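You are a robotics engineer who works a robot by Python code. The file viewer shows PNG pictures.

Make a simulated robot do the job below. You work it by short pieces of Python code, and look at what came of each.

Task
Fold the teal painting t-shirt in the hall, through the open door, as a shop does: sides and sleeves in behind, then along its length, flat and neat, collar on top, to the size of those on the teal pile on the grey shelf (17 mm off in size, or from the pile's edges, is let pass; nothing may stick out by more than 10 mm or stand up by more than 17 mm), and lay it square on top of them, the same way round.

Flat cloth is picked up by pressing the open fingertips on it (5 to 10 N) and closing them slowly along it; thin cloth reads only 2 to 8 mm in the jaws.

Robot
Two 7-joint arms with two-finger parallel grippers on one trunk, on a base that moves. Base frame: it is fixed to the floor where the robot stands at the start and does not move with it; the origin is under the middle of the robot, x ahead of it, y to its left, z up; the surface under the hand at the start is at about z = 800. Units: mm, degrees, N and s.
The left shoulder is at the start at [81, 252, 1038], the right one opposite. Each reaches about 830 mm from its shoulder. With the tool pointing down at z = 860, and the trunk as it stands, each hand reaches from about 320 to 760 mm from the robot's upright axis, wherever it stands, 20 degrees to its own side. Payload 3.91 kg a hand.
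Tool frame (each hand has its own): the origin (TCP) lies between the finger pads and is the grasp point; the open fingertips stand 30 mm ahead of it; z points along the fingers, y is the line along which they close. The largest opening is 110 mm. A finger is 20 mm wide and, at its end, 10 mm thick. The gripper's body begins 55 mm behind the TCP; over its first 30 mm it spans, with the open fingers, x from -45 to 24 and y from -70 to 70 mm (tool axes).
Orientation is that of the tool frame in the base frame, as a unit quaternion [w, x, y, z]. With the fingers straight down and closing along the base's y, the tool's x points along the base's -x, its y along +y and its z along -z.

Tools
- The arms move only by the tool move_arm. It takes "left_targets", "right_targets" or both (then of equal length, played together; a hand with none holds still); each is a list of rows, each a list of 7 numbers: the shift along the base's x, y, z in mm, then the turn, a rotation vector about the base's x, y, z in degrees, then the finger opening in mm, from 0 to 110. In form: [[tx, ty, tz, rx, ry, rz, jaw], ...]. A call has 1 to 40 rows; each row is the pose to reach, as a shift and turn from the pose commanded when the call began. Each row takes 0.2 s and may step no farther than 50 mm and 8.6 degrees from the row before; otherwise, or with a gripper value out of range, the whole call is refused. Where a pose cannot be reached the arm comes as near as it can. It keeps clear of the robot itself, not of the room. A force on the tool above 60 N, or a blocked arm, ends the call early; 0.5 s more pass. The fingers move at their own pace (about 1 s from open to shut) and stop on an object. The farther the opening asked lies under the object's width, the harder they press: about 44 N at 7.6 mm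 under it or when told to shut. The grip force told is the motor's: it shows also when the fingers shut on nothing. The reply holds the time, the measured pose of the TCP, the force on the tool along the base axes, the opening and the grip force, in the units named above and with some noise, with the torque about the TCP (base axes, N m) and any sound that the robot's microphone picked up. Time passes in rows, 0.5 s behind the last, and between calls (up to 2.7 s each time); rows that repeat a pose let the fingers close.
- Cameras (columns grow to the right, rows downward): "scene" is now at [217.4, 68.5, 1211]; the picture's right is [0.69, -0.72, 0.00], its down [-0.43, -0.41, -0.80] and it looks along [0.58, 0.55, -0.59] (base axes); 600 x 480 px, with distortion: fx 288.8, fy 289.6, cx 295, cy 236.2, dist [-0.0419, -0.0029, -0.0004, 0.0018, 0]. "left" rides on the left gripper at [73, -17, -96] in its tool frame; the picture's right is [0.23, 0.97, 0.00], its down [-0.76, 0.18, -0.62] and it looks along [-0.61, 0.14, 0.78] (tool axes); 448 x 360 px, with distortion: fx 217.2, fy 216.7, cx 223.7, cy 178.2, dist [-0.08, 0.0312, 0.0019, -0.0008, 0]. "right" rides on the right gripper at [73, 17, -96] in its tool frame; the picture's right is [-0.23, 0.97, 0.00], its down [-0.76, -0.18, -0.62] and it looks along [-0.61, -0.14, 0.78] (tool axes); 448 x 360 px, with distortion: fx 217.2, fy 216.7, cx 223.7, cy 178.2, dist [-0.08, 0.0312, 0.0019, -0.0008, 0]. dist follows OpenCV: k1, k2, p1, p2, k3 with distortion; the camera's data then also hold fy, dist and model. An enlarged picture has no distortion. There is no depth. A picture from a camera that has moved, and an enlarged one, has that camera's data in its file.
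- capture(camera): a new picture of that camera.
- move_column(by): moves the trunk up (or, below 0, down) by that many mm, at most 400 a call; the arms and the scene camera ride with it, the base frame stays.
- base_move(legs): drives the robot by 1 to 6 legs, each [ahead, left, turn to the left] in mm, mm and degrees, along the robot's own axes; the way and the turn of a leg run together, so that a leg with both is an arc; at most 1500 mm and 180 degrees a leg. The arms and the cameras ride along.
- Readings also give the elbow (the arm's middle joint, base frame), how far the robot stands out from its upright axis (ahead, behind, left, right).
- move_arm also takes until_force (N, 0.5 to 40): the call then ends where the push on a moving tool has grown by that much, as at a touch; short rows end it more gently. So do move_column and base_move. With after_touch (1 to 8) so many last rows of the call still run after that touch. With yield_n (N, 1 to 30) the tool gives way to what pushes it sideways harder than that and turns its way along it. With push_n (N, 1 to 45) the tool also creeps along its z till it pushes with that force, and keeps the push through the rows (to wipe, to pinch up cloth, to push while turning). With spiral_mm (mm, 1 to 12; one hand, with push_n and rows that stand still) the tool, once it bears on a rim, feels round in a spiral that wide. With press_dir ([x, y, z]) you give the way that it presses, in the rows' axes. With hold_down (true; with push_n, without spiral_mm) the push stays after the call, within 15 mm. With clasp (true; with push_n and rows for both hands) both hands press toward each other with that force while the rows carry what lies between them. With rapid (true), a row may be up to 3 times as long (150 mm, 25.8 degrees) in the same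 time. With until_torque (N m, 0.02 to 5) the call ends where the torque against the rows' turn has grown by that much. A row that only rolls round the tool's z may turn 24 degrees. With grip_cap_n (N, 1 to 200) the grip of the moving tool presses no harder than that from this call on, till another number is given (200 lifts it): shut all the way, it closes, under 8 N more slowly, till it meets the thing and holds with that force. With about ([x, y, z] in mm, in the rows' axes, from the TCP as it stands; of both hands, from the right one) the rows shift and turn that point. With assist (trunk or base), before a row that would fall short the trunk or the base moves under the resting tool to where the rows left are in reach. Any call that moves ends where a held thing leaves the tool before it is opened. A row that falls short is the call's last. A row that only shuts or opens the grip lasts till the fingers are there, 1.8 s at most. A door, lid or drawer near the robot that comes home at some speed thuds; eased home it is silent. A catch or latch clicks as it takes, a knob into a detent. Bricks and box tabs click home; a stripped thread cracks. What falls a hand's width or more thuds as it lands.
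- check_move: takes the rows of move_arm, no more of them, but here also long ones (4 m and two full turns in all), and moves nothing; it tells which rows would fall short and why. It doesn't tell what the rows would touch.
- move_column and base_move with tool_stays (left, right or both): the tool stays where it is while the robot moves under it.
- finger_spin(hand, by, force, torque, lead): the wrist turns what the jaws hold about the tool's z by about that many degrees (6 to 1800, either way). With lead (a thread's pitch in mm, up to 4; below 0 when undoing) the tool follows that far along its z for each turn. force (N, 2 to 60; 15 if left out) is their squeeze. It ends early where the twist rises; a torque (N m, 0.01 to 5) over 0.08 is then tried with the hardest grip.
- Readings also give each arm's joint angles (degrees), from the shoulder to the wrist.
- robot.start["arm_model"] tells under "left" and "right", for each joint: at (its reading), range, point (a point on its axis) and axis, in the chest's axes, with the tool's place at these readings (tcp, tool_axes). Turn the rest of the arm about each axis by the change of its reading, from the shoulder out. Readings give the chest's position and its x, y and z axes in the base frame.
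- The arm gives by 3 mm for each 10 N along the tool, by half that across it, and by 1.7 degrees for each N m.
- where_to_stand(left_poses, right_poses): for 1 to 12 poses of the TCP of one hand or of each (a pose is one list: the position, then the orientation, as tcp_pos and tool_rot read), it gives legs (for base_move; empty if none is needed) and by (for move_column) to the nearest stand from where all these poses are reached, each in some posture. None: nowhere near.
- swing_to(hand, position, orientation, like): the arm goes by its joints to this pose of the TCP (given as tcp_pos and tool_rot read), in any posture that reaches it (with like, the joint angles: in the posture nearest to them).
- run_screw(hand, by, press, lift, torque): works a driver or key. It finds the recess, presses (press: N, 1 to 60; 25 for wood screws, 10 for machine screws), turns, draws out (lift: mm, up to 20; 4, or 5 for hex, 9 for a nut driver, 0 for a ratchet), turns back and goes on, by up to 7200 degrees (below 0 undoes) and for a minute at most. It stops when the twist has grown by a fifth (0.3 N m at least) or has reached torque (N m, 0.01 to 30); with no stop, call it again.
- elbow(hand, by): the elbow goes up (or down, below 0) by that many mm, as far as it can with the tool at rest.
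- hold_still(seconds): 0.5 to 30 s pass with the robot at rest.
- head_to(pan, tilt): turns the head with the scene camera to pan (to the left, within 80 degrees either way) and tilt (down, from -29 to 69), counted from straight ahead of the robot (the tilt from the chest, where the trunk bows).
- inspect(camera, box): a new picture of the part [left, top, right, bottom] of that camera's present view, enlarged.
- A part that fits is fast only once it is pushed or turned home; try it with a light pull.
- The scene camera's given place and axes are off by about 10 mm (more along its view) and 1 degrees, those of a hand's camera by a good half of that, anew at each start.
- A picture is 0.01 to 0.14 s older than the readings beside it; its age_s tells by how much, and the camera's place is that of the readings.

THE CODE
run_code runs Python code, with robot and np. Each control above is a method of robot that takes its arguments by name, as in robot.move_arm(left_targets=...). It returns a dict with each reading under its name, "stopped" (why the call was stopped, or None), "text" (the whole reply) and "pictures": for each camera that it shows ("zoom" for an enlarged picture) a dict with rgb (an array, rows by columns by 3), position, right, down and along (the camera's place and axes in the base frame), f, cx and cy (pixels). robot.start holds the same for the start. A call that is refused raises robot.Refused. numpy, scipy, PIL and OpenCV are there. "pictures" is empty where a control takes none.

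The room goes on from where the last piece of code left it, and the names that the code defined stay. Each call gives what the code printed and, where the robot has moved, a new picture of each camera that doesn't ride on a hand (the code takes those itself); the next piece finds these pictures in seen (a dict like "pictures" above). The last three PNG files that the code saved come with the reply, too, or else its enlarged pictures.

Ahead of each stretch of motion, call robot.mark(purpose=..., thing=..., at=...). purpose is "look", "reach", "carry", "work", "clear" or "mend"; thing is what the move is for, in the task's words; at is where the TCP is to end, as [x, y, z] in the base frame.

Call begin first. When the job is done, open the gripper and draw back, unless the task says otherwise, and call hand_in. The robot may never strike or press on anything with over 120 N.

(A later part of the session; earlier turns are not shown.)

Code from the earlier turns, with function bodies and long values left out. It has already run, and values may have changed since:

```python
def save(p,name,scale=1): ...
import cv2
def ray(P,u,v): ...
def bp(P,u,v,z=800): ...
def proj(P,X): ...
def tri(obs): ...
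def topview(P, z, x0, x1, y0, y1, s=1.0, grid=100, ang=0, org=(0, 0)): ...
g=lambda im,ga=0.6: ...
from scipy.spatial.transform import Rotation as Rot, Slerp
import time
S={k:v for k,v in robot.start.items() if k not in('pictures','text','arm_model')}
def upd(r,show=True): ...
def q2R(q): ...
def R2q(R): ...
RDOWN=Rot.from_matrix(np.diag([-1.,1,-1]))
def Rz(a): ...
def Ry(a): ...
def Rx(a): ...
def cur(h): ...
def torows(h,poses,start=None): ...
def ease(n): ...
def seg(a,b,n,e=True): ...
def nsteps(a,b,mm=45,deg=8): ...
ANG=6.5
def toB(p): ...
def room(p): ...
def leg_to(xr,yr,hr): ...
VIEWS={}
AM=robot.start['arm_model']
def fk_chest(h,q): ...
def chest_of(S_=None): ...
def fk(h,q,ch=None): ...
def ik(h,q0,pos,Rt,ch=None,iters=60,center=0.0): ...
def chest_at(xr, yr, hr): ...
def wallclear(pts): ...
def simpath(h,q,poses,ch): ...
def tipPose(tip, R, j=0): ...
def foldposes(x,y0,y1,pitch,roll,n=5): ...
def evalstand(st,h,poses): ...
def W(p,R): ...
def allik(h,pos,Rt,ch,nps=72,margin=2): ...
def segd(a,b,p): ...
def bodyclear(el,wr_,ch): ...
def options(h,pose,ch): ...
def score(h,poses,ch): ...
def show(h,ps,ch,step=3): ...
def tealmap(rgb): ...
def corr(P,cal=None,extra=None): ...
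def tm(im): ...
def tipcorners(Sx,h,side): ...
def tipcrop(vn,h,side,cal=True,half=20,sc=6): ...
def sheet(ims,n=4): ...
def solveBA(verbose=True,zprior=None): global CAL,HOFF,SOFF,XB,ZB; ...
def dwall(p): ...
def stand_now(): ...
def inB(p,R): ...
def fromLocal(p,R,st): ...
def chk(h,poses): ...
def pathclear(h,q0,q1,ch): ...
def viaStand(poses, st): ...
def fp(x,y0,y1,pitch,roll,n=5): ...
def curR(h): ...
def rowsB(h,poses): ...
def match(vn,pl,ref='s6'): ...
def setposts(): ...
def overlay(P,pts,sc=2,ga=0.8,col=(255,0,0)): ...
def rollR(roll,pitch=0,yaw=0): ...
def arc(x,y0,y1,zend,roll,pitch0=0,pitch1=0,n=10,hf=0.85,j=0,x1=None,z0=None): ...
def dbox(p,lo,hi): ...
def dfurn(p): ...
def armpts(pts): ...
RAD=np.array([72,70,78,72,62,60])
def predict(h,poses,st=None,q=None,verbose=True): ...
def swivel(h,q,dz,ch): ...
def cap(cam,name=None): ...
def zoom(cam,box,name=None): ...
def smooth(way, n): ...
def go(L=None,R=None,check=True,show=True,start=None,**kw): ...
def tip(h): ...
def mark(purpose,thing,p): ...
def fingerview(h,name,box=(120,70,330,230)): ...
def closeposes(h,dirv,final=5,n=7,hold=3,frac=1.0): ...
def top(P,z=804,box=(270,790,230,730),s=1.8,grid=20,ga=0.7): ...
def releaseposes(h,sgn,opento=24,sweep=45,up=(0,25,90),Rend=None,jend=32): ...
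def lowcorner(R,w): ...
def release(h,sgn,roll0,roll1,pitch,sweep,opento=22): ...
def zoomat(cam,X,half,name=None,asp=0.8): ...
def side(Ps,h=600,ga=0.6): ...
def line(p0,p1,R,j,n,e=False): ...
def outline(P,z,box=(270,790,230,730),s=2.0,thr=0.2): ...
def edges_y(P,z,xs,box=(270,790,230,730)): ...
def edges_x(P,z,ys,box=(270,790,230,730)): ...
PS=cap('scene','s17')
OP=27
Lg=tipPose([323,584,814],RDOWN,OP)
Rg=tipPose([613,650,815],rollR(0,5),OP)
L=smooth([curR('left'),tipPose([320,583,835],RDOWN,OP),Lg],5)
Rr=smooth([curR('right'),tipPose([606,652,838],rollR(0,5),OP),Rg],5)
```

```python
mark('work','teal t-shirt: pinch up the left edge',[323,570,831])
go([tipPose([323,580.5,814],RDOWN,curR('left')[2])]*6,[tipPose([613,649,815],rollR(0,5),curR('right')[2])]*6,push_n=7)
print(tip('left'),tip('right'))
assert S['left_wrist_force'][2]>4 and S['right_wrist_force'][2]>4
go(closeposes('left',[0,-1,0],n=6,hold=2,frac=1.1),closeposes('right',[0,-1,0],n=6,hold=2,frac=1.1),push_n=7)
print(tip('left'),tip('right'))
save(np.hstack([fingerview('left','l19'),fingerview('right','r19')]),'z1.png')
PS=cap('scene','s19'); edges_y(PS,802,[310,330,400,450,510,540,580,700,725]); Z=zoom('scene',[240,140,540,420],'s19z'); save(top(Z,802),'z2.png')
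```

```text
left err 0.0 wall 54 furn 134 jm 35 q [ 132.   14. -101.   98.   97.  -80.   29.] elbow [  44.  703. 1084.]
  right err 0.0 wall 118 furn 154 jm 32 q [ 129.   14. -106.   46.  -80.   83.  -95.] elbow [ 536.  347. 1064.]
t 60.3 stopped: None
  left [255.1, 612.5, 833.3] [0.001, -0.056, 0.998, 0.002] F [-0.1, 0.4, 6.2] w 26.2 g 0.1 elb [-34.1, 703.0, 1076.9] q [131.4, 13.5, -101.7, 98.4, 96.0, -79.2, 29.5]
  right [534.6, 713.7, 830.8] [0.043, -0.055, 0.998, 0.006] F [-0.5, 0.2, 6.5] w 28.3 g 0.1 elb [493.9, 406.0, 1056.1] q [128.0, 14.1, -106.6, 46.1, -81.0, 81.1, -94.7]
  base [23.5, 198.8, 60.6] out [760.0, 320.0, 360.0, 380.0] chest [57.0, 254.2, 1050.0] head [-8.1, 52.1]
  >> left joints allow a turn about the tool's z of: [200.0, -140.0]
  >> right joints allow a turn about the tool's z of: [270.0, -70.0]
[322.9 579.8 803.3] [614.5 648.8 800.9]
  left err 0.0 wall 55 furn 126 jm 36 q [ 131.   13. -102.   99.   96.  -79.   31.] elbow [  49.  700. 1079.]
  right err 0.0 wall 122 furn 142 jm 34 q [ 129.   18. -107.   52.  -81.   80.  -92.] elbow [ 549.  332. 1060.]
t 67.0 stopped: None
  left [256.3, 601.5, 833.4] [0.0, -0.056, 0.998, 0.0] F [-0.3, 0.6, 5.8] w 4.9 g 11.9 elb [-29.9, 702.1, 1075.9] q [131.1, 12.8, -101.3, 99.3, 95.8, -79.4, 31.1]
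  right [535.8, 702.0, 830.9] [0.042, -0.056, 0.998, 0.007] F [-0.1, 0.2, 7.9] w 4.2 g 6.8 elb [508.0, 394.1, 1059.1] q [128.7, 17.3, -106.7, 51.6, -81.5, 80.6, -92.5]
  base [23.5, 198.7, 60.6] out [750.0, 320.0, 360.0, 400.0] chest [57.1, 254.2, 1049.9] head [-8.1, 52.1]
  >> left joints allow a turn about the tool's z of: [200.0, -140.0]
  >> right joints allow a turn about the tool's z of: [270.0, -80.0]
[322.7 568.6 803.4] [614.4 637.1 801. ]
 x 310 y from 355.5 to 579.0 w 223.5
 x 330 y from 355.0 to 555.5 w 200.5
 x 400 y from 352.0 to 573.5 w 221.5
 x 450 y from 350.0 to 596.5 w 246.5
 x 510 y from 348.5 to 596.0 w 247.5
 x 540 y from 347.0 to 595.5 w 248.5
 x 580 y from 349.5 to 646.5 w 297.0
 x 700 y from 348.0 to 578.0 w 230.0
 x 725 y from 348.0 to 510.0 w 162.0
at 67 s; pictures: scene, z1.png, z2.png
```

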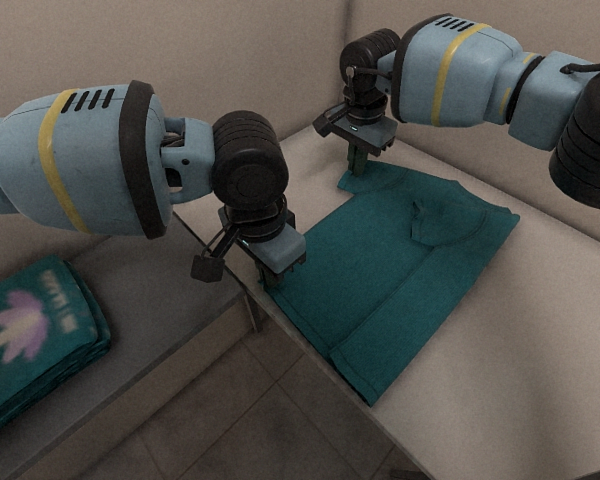

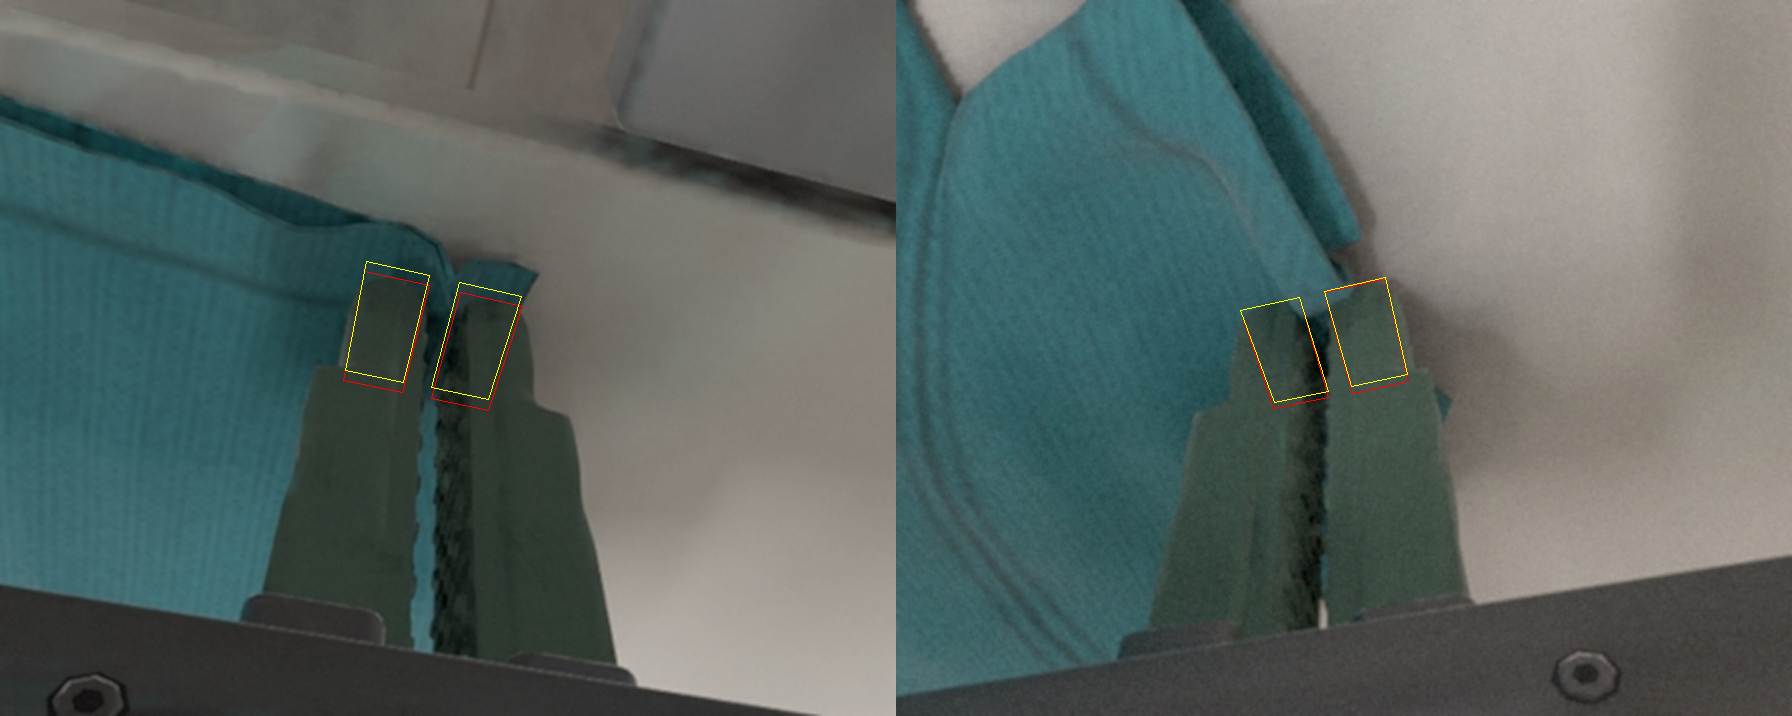

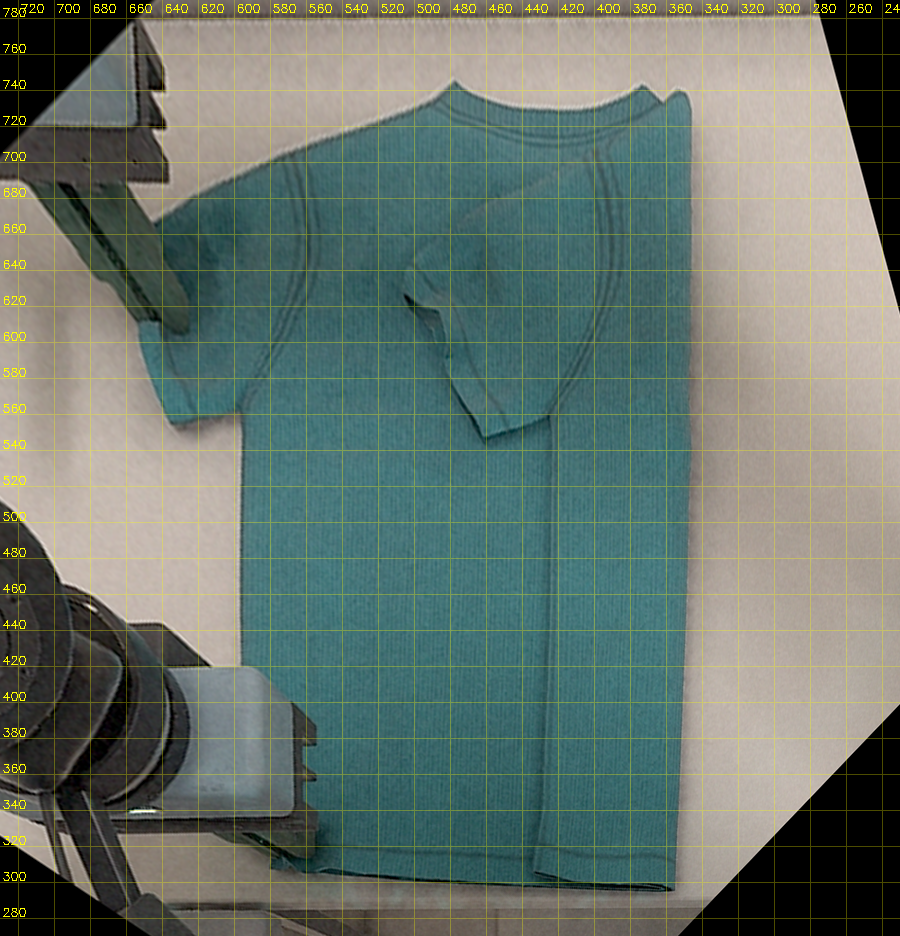

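```python
tl,tr=tip('left'),tip('right')
L=arc(323,tl[1],511,818,35,0,0,n=17,hf=0.75,z0=806,x1=321.5)[1:]; Rr=arc(614,tr[1],428,826,32,5,8,n=17,hf=0.78,z0=803,x1=611)[1:]
L=[(curR('left')[0]+[0,-1,5],curR('left')[1],0)]+[(p+np.array([0,-2,4])*(1-i/16),R,j) for i,(p,R,j) in enumerate(L)]
Rr=[(curR('right')[0]+[0,-1,5],curR('right')[1],0)]+[(p+np.array([0,-2,4])*(1-i/16),R,j) for i,(p,R,j) in enumerate(Rr)]
mark('work','teal t-shirt: fold the left side and sleeve in',Rr[-1][0])
r=go(L,Rr)
print(tip('left'),tip('right'))
PL=cap('left','l20'); PR=cap('right','r20'); PS=cap('scene','s20')
save(np.hstack([g(PL['rgb'],.7),g(PR['rgb'],.7)]),'z1.png',2); Z=zoom('scene',[240,140,540,420],'s20z'); save(top(Z,804),'z2.png')
save(np.hstack([top(PL,806,(280,560,330,600),2.5,20),top(PR,806,(500,780,330,600),2.5,20)]),'z3.png')
```

```text
left err 0.1 wall 57 furn 121 jm 12 q [ 142.  -11. -110.  106.   85.  -93.   61.] elbow [ 147.  602. 1132.]
  right err 0.3 wall 86 furn 134 jm 18 q [ 137.   77. -110.  126. -110.   54.  -68.] elbow [ 617.    9. 1053.]
t 71.1 stopped: None
  left [263.6, 526.8, 839.4] [-0.017, -0.053, 0.952, 0.3] F [0.1, 0.0, 1.0] w 4.5 g 11.2 elb [78.2, 622.0, 1114.9] q [138.6, -10.5, -108.3, 106.3, 81.6, -96.5, 61.1]
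  right [556.6, 477.0, 846.4] [0.051, -0.033, 0.959, 0.276] F [-0.7, -1.5, -1.8] w 3.8 g 5.2 elb [611.9, 78.9, 1050.9] q [134.5, 76.9, -108.9, 125.6, -110.8, 53.8, -67.9]
  base [23.5, 198.8, 60.6] out [530.0, 320.0, 320.0, 640.0] chest [57.8, 254.7, 1051.7] head [-8.1, 52.1]
  >> left joints allow a turn about the tool's z of: [20.0, -110.0]
  >> right joints allow a turn about the tool's z of: [240.0, -100.0]
[321.6 510.8 814.8] [611.2 426.5 821.1]
at 71 s; pictures: scene, z1.png, z2.png, z3.png
```

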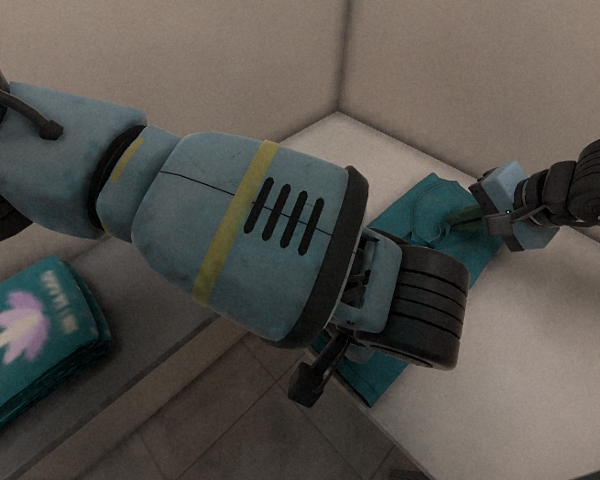

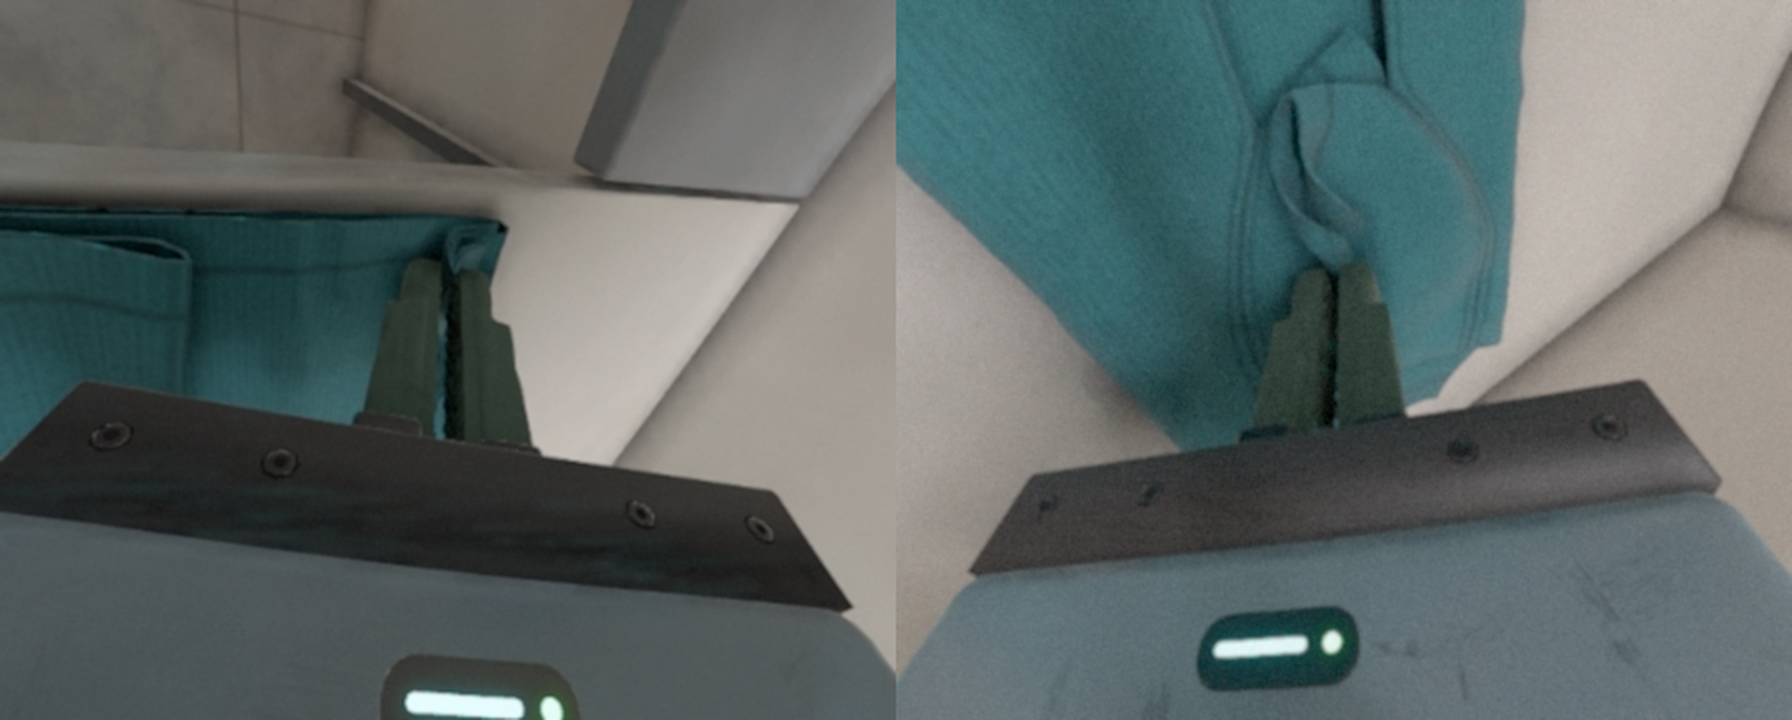

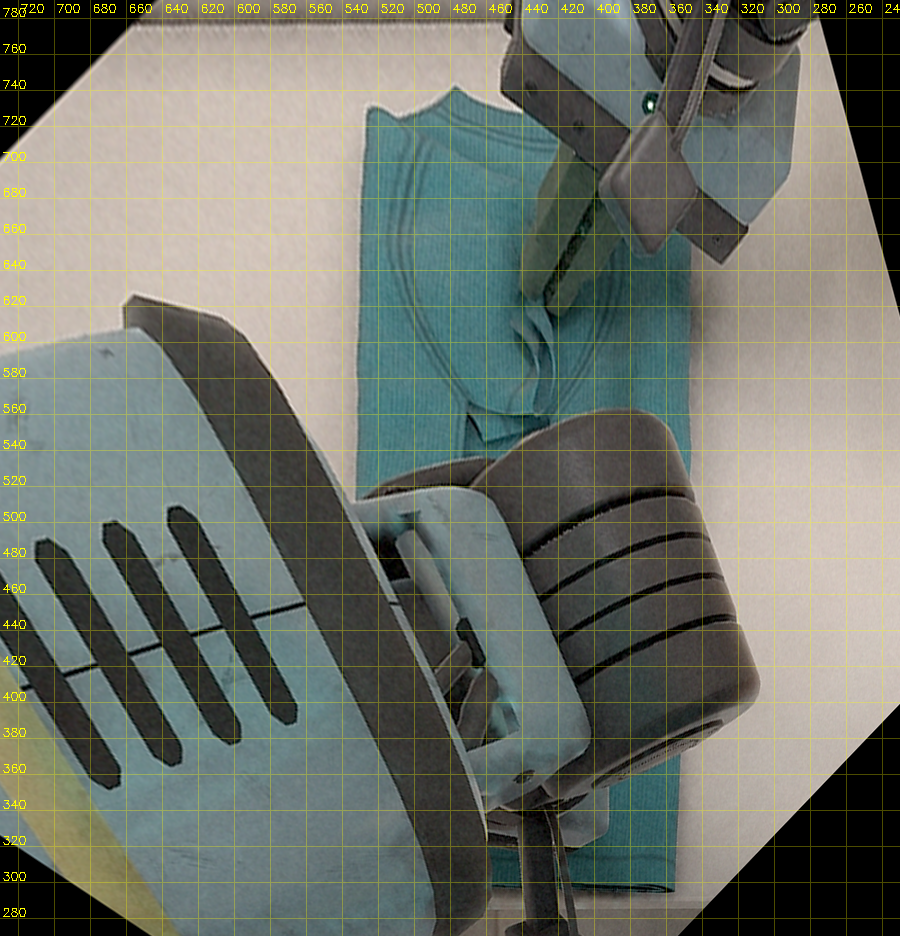

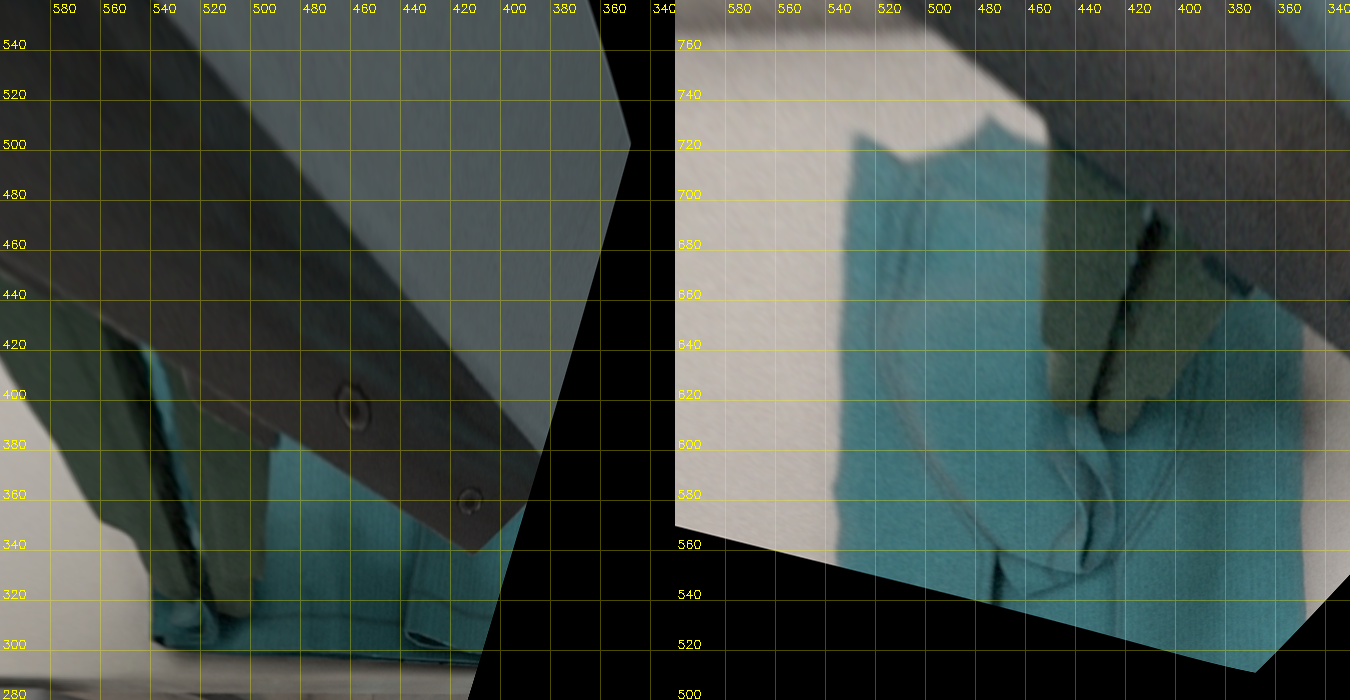

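```python
tl,tr=tip('left'),tip('right')
Rl,Rr0=curR('left')[1],curR('right')[1]
def T(x,y,z,roll,j,pitch=0): return tipPose([x,y,z],rollR(roll,pitch),j)
L=[T(321.5,508,815,35,0),T(321.5,505,815,35,0),T(321.5,505,818,33,10),T(321.5,506,820,29,18),T(321.5,507,821,23,26),T(321.5,508,820,16,30),T(321.5,508,818,9,30),T(321.5,506,816,3,30)]
L+=[T(321.5,y,814.5,0,30) for y in(500,492,483,474,465,456,448,442)]
L+=smooth([L[-1],T(322,432,840,0,30),T(330,440,900,0,30)],5)
Rr=[T(611,423,821,32,0,8),T(611,421,821,32,0,8),T(611,421,825,30,14,8),T(612,421,829,25,30,7),T(615,422,830,18,46,5),T(619,423,826,11,56,3),T(622,423,820,4,58,1),T(623,421,816,0,58)]
Rr+=[T(623,y,815,0,58) for y in(413,402,390,378,366,354,343,334)]
Rr+=smooth([Rr[-1],T(622,322,845,0,58),T(610,310,905,0,58)],5)
mark('work','teal t-shirt: let go and smooth the left cuff and hem',[623,334,845])
r=go(L,Rr)
PL=cap('left','l21'); PR=cap('right','r21'); PS=cap('scene','s21')
save(np.hstack([g(PL['rgb'],.7),g(PR['rgb'],.7)]),'z1.png',2); Z=zoom('scene',[240,140,540,420],'s21z'); save(top(Z,804),'z2.png')
save(np.hstack([top(PL,806,(280,560,330,600),2.5,20),top(PR,806,(500,780,330,600),2.5,20)]),'z3.png')
```

```text
left err 0.2 wall 72 furn 118 jm 12 q [136.   0. -87. 103. 103. -90.  49.] elbow [ 107.  653. 1116.]
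  right err 0.3 wall 81 furn 129 jm 18 q [ 151.   77. -105.  119.  -79.   97.  -84.] elbow [ 614.    4. 1082.]
t 75.8 stopped: None
  left [277.8, 474.2, 930.6] [-0.002, -0.061, 0.998, -0.002] F [-0.1, -0.1, 0.0] w 30.4 g 0.1 elb [31.9, 661.0, 1115.1] q [136.3, 0.0, -87.2, 102.8, 103.3, -89.8, 49.5]
  right [571.1, 377.3, 935.1] [0.002, -0.057, 0.998, 0.0] F [0.2, 0.1, 0.0] w 56.3 g 0.0 elb [609.0, 74.1, 1081.9] q [151.3, 76.5, -105.5, 118.9, -79.1, 97.0, -83.8]
  base [23.5, 198.7, 60.6] out [480.0, 320.0, 310.0, 640.0] chest [57.7, 254.8, 1050.7] head [-8.1, 52.1]
  >> left joints allow a turn about the tool's z of: [220.0, -130.0]
  >> right joints allow a turn about the tool's z of: [250.0, -80.0]
at 76 s; pictures: scene, z1.png, z2.png, z3.png
```

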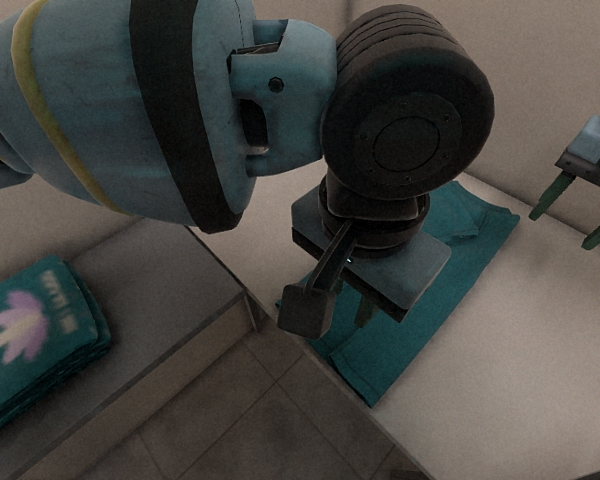

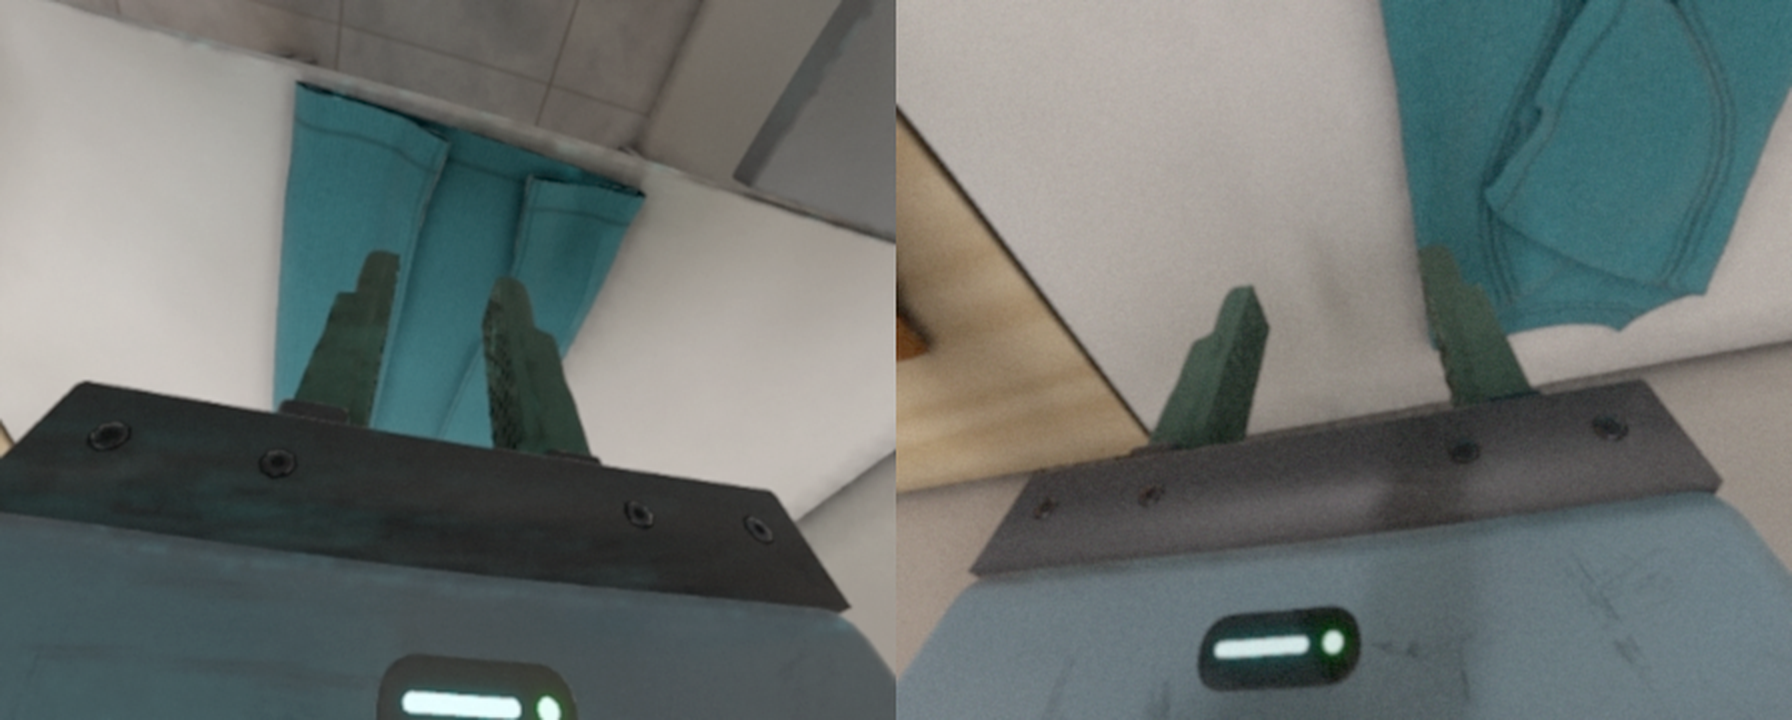

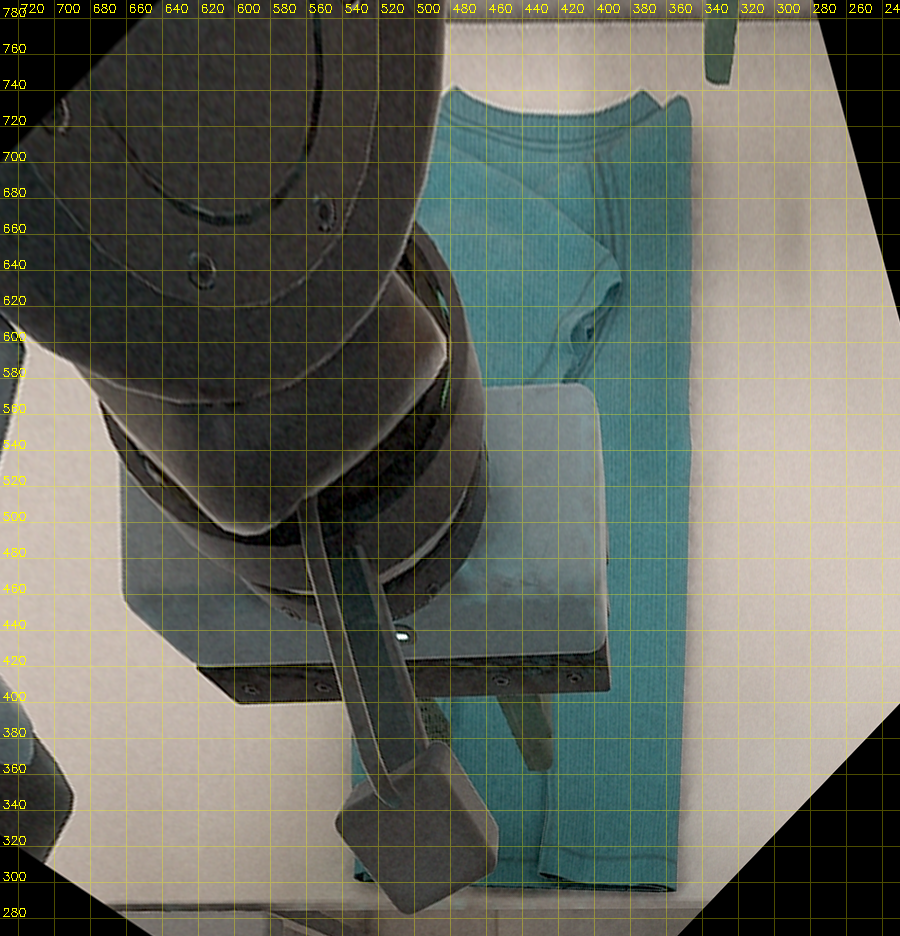

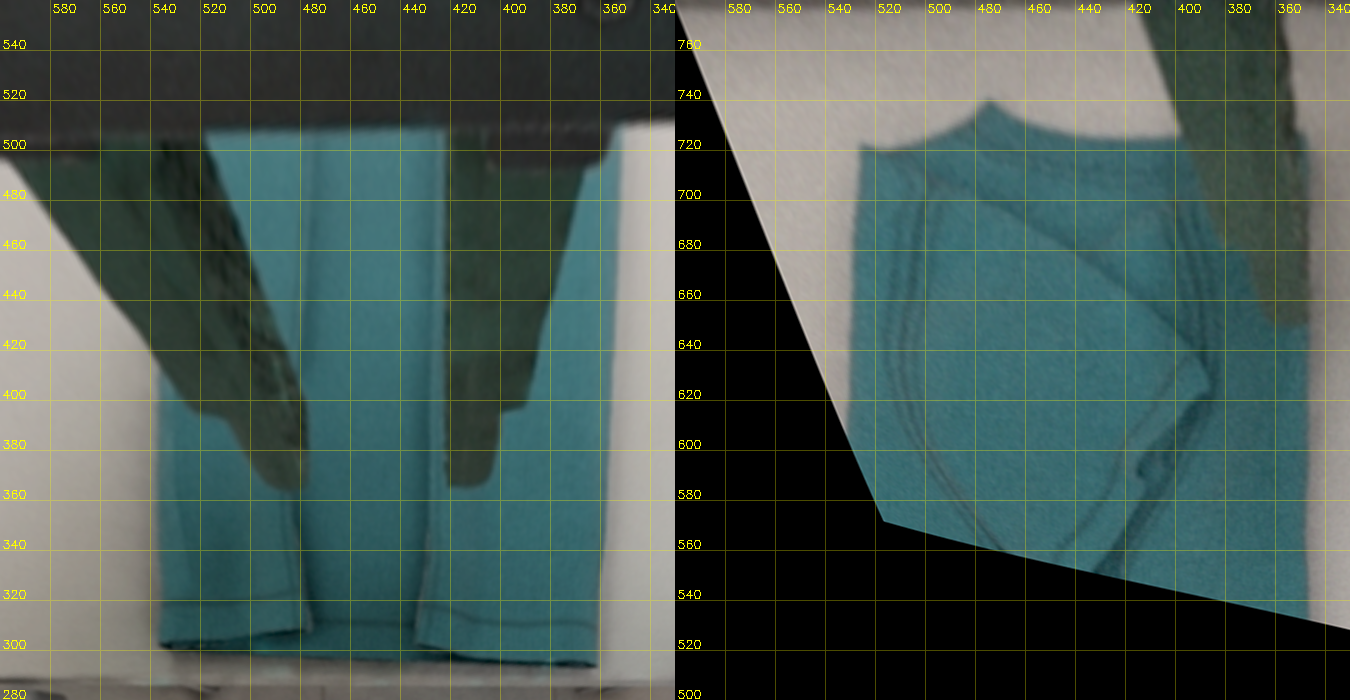

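```python
def HR(lean=0,pitch=0,yaw=90):
    # closing along room x, camera toward -y; lean>0: fingers point to +y; pitch>0: fingers point to +x
    return Ry(-pitch)*Rx(lean)*Rz(yaw)*RDOWN
def handspheres(h,p,R):
    s=-17 if h=='left' else 17
    L=[(-10,y,z,36) for y in(-38,0,38) for z in(-85,-110)]+[(0,0,-140,48),(0,0,-190,60),(82,s,-107,32),(45,s/2,-130,18),(0,0,-30,24),(0,0,10,16)]
    L=np.array(L,float); return p+R.apply(L[:,:3]),L[:,3]
def allspheres(h,pose,pts):
    a,ra=handspheres(h,pose[0],pose[1]); return np.vstack([a,armpts(pts)]),np.r_[ra,RAD]
def evalpair(st,L,Rr,qL,qR,appr=True,ch=None):
    ch=ch or chest_at(*st); out={}; sp={}
    for h,ps,q in(('left',L,qL),('right',Rr,qR)):
        if appr:
            p,R,_,_=fk(h,q,ch); q=simpath(h,q,seg((p,Rot.from_matrix(R),0),ps[0],6),ch)[-1][0]
        o=simpath(h,q,ps,ch); lo,hi=np.array(AM[h]['range']).T
        sp[h]=[allspheres(h,a,k[3]) for a,k in zip(ps,o)]
        out[h]=dict(err=max(k[1]+k[2] for k in o),jm=min(np.minimum(k[0]-lo,hi-k[0]).min() for k in o),wall=min((dwall(c)-r).min() for c,r in sp[h]),
            furn=min((dfurn(c[-6:])-r[-6:]).min() for c,r in sp[h]),body=min(bodyclear(k[3][3][None],k[3][5],ch)[0] for k in o),q=o[-1][0],q0=o[0][0],el=o[-1][3][3])
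    out['pair']=min((np.linalg.norm(a[0][:,None]-b[0][None],axis=2)-a[1][:,None]-b[1][None]).min() for a,b in zip(sp['left'],sp['right']))
    return out
def fmt(o): return ' | '.join(f"{h[0]} err {o[h]['err']:.0f} jm {o[h]['jm']:.0f} wall {o[h]['wall']:.0f} furn {o[h]['furn']:.0f} body {o[h]['body']:.0f}" for h in('left','right'))+f" | pair {o['pair']:.0f}"
qL=np.array(S['left_joint angles']); qR=np.array(S['right_joint angles']); qRf=qR+[0,0,0,0,180,0,180]; qRf[5]*=-1; print(qRf)
def pairpath(way,yL,yR,lL,lR):
    return [tipPose([x,yL,z],HR(lL,pt)) for x,z,pt in way],[tipPose([x,yR,z],HR(lR,pt)) for x,z,pt in way]
wayA=[(322,805,0),(350,920,15),(430,985,20),(540,930,15),(600,825,0),(655,822,10)]
t0=time.time()
for st in((-30,290,20),(-30,250,28),(0,220,35),(-60,330,12),(-60,280,20),(0,260,28),(20,200,40),(-20,200,35)):
    L,Rr=pairpath(wayA,516,374,-6,14); print(st,fmt(evalpair(st,L,Rr,qL,qRf)))
wayB=[(-135,1060,0),(-70,1050,-10),(10,1000,-20),(60,930,-25),(90,872,-30)]
for st in((0,230,60),(0,180,75),(40,230,75),(30,250,90),(-30,250,50),(-40,200,60),(-60,250,45),(40,180,85),(-20,140,70)):
    L,Rr=pairpath(wayB,779,645,10,32); o=evalpair(st,L,Rr,qL,qRf); print('pile',st,fmt(o))
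print(time.time()-t0)
```

```text
[ 151.3   76.5 -105.5  118.9  100.9  -97.    96.2]
(-30, 290, 20) l err 14 jm 6 wall -54 furn 134 body 82 | r err 0 jm 10 wall 77 furn 141 body 10 | pair 31
(-30, 250, 28) l err 49 jm 2 wall -21 furn 138 body 101 | r err 0 jm 9 wall 77 furn 141 body 16 | pair 31
(0, 220, 35) l err 72 jm 1 wall 2 furn 138 body 99 | r err 0 jm 6 wall 77 furn 141 body 0 | pair 31
(-60, 330, 12) l err 11 jm 7 wall -70 furn 125 body 86 | r err 0 jm 14 wall 77 furn 141 body 32 | pair 31
(-60, 280, 20) l err 41 jm 2 wall -40 furn 138 body 108 | r err 0 jm 15 wall 77 furn 141 body 34 | pair 31
(0, 260, 28) l err 25 jm 1 wall -36 furn 139 body 76 | r err 0 jm 5 wall 77 furn 141 body -7 | pair 31
(20, 200, 40) l err 52 jm 1 wall 21 furn 134 body 100 | r err 0 jm 4 wall 77 furn 141 body -8 | pair 31
(-20, 200, 35) l err 88 jm 1 wall 22 furn 132 body 113 | r err 0 jm 11 wall 77 furn 141 body 18 | pair 31
pile (0, 230, 60) l err 0 jm 1 wall -64 furn 145 body 175 | r err 56 jm 1 wall 179 furn 150 body -97 | pair 18
pile (0, 180, 75) l err 0 jm 4 wall -48 furn 136 body 149 | r err 9 jm 1 wall 179 furn 150 body -65 | pair 10
pile (40, 230, 75) l err 0 jm 2 wall -55 furn 139 body 152 | r err 32 jm 1 wall 179 furn 150 body -80 | pair 17
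pile (30, 250, 90) l err 0 jm 4 wall -53 furn 139 body 83 | r err 34 jm 1 wall 156 furn 136 body -68 | pair 14
pile (-30, 250, 50) l err 38 jm 1 wall -58 furn 148 body 172 | r err 62 jm 1 wall 179 furn 150 body -114 | pair 18
pile (-40, 200, 60) l err 0 jm 1 wall -65 furn 140 body 188 | r err 33 jm 1 wall 179 furn 150 body -81 | pair 18
pile (-60, 250, 45) l err 50 jm 1 wall -54 furn 147 body 183 | r err 56 jm 1 wall 179 furn 150 body -116 | pair 18
pile (40, 180, 85) l err 0 jm 6 wall -23 furn 135 body 111 | r err 0 jm 2 wall 179 furn 150 body -40 | pair -10
pile (-20, 140, 70) l err 0 jm 3 wall -39 furn 132 body 151 | r err 33 jm 1 wall 179 furn 150 body -40 | pair 3
0.695014476776123
at 76 s; pictures: none, as the robot has not moved
```

```python
def bodyclear(el,wr_,ch):
    c,C=ch; P_=np.stack([el+(wr_-el)*t for t in(0,.25,.5,.75,1)],1); L=(P_-c)@C; rr=np.array([68,66,74,68,58])
    dbox_=np.linalg.norm(np.maximum(np.abs(L-[0,0,-120])-[110,170,200],0),axis=-1)-rr
    dhead=np.linalg.norm(L-[-20,0,200],axis=-1)-110-rr
    return np.minimum(dbox_,dhead).min(1)
def bestarm(h,ps,ch,nstart=7):
    o=allik(h,ps[0][0],ps[0][1],ch,nps=36)
    if o is None: return -999,None,None
    o=o[(o[:,5]<0)&(o[:,0]>20)&(o[:,1]<90)]
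    if not len(o): return -998,None,None
    best=(-997,None,None); lo,hi=np.array(AM[h]['range']).T
    for k in o[np.unique(np.linspace(0,len(o)-1,nstart).astype(int))]:
        r_=simpath(h,k[:7],ps,ch); err=max(a[1]+a[2] for a in r_)
        sp=[allspheres(h,a,b[3]) for a,b in zip(ps,r_)]
        terms=[min((dwall(c[-6:])-r[-6:]).min() for c,r in sp),min((dfurn(c[-6:])-r[-6:]).min() for c,r in sp),min(bodyclear(b[3][3][None],b[3][5],ch)[0] for b in r_)+20,6*min(np.minimum(b[0]-lo,hi-b[0]).min() for b in r_)+15]
        sc=min(terms)-3*max(0,err-1)
        if sc>best[0]: best=(sc,k[:7],np.round(terms))
    return best
t0=time.time(); RES=[]
wayB=[(-125,1055,0),(-20,1020,-10),(55,940,-15),(90,872,-20)]
for lL,lR in((10,32),(25,45)):
  L,Rr=pairpath(wayB,779,645,lL,lR)
  for x0 in(-40,10,50):
    for y0 in(60,110,160,210):
      for th in(60,72,84,96):
        ch=chest_at(x0,y0,th); a=bestarm('left',L,ch,4)
        if a[0]<-20: continue
        b=bestarm('right',Rr,ch,4); RES.append((min(a[0],b[0]),(lL,lR),(x0,y0,th),a,b))
RES.sort(key=lambda r:-r[0])
for r_ in RES[:14]: print(round(r_[0]),r_[1],r_[2],r_[3][2],None if r_[3][1] is None else np.round(r_[3][1]),r_[4][2],None if r_[4][1] is None else np.round(r_[4][1]))
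print(time.time()-t0)
```

```text
12 (25, 45) (50, 160, 96) [ 12. 143.  83.  21.] [ 167.   19. -120.   81.  114.  -69.   47.] [163.  98.  36.  32.] [ 141.  -11.  -75.   88.   61. -111.   95.]
3 (10, 32) (50, 210, 96) [ 17. 152.  80.  21.] [ 168.   18. -119.   77.  126.  -82.   42.] [140. 151.  18.  21.] [156. -10. -84.  86.  90. -99. 101.]
2 (25, 45) (10, 110, 84) [  2. 108. 154.  41.] [ 128.   27.  -57.   80.   65. -110.   49.] [215. 112.  52.  53.] [143. -17. -78.  77.  62. -97.  83.]
0 (25, 45) (10, 60, 84) [ 46. 125. 130.  21.] [ 126.   19.  -49.   64.   53. -109.   37.] [215. 135.  71.  46.] [148. -18. -86.  65.  68. -87.  78.]
-8 (10, 32) (10, 160, 84) [ -8. 153. 124.  48.] [ 163.   28. -114.   76.  116.  -89.   49.] [213.  65.  46.  37.] [ 140.  -19.  -68.   75.   67. -108.   82.]
-18 (25, 45) (50, 110, 96) [ 62. 120.  77.  21.] [ 165.   11. -128.   65.  124.  -67.   36.] [215. 135.  68.  83.] [147.  -9. -85.  80.  68. -99.  92.]
-19 (10, 32) (10, 110, 84) [ 26. 129. 112.  21.] [ 167.   16. -133.   60.  133.  -82.   34.] [215. 150.  60.  44.] [149. -18. -82.  64.  81. -93.  76.]
-92 (25, 45) (50, 210, 96) [-19. 105. 148.  23.] [ 128.   23.  -58.   94.   73. -112.   56.] [134. 135. -10.  21.] [161. -11. -89.  93.  84. -97. 108.]
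-999 (10, 32) (-40, 60, 60) [ 26.  99. 151.  22.] [ 135.  -15.   64.   74.  -87. -112.  -30.] None None
-999 (10, 32) (-40, 110, 72) [-14. 144. 151.  43.] [ 165.   34. -119.   74.  115.  -90.   50.] None None
-999 (10, 32) (10, 60, 60) [ 26. 160.  84.  21.] [ 167.  -11.  114.   76. -129.  -80.  -26.] None None
-999 (10, 32) (10, 60, 72) [ 26. 129. 152.  65.] [ 162.   35. -120.   61.  113.  -92.   38.] None None
-999 (10, 32) (10, 110, 60) [-13. 147. 233.  38.] [ 155.   64.  -91.   90.   95. -111.   55.] None None
-999 (10, 32) (10, 110, 72) [ -0. 133. 180.  34.] [ 142.   44.  -78.   77.   90. -111.   51.] None None
2.938222646713257
at 76 s; pictures: none, as the robot has not moved
```

```python
C9=corr(VIEWS['s9']); C10=corr(VIEWS['s10'])
for n,(u,v) in dict(archi_outer=(281,582),archi_inner=(275,594),jamb=(228,598),leaf=(218,606),corner=(297,470)).items(): print(n,room(bp(C9,u/1.5,v/1.5,0)))
t0=time.time(); RES=[]
wayB=[(-125,1055,-42),(-20,1020,-33),(55,940,-25),(90,872,-18)]
for lL,lR in((10,32),(22,42)):
  L,Rr=pairpath(wayB,779,645,lL,lR)
  for x0 in(-30,10,50):
    for y0 in(110,150,190,230,270):
      for th in(54,64,74,84,94):
        ch=chest_at(x0,y0,th); a=bestarm('left',L,ch,4)
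        if a[0]<0: continue
        b=bestarm('right',Rr,ch,4); RES.append((min(a[0],b[0]),(lL,lR),(x0,y0,th),a,b))
RES.sort(key=lambda r:-r[0])
for r_ in RES[:16]: print(round(r_[0]),r_[1],r_[2],r_[3][2],None if r_[3][1] is None else np.round(r_[3][1]),r_[4][2],None if r_[4][1] is None else np.round(r_[4][1]))
print(time.time()-t0)
```

```text
archi_outer [-385.9  527.1    0. ]
archi_inner [-393.6  499.     0. ]
jamb [-509.5  480.3    0. ]
leaf [-528.7  460.7    0. ]
corner [-421.6  824.4    0. ]
70 (22, 42) (50, 110, 84) [ 70. 145. 163.  83.] [ 159.   15. -118.   73.   84. -103.   43.] [256. 119.  85. 113.] [129.  -7. -71.  92.  49. -76. 110.]
69 (22, 42) (10, 110, 84) [ 70. 142. 132.  69.] [ 159.    8. -120.   68.   88. -102.   43.] [261. 150.  81. 141.] [139.   3. -82.  99.  58. -66. 117.]
65 (22, 42) (-30, 110, 74) [ 70. 146. 166.  65.] [ 161.   17. -122.   77.   89. -107.   50.] [269.  86.  85. 113.] [123.  -7. -65.  95.  51. -75.  99.]
57 (22, 42) (50, 150, 84) [ 70. 149. 169.  62.] [ 162.   18. -118.   85.   87. -105.   49.] [224. 115.  57. 110.] [128.  -7. -70.  99.  48. -82. 115.]
55 (22, 42) (10, 110, 74) [ 70. 147. 183.  55.] [ 161.   25. -120.   82.   85. -108.   49.] [269. 137.  77.  93.] [133. -10. -74.  89.  56. -67. 106.]
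52 (22, 42) (10, 150, 84) [ 70. 148. 138.  59.] [ 163.   11. -120.   79.   91. -104.   50.] [221.  52.  55.  95.] [118.  -5. -61. 106.  42. -90. 107.]
49 (22, 42) (-30, 150, 74) [ 64. 149. 172.  49.] [ 164.   20. -121.   87.   92. -109.   57.] [257.  85.  58. 117.] [123.  -6. -65. 103.  50. -80. 105.]
48 (22, 42) (50, 150, 94) [ 70. 141. 118.  48.] [ 156.    5. -110.   70.   82. -104.   42.] [195. 150.  58.  62.] [142.   7. -82. 109.  56. -76. 130.]
48 (22, 42) (-30, 150, 84) [ 70. 141. 119.  48.] [ 158.    7. -113.   73.   87. -109.   50.] [236. 142.  51.  78.] [137.   9. -77. 112.  57. -73. 120.]
43 (22, 42) (50, 110, 74) [ 70. 146. 200.  43.] [ 161.   32. -117.   87.   80. -110.   48.] [269. 151.  56.  62.] [142. -15. -82.  82.  62. -59. 111.]
37 (22, 42) (10, 150, 74) [ 62. 149. 188.  37.] [ 164.   27. -118.   92.   87. -111.   56.] [260. 137.  48.  98.] [133.  -9. -74.  97.  54. -71. 113.]
26 (10, 32) (50, 110, 84) [ 26. 153. 118.  37.] [ 164.    0. -143.   56.  112.  -98.   32.] [237.  98. 105. 111.] [125.  -7. -64.  88.  58. -76.  98.]
26 (10, 32) (-30, 110, 74) [ 26. 150. 137.  50.] [ 164.    6. -140.   61.  110. -104.   41.] [239. 104. 104. 120.] [126.  -5. -65.  89.  66. -71.  91.]
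26 (10, 32) (10, 150, 84) [ 26. 156. 103.  40.] [ 166.    0. -136.   64.  111. -102.   41.] [218.  75.  79. 127.] [122.  -2. -61. 102.  57. -83. 103.]
26 (10, 32) (50, 110, 74) [ 26. 161. 185.  33.] [ 167.   20. -136.   73.  101. -105.   42.] [239. 154.  68.  68.] [143. -14. -83.  76.  79. -53.  98.]
26 (10, 32) (50, 150, 84) [ 26. 161. 129.  34.] [ 167.    7. -135.   70.  107. -102.   41.] [219.  94.  76. 112.] [125.  -7. -64.  96.  57. -80. 104.]
3.3521437644958496
at 76 s; pictures: none, as the robot has not moved
```

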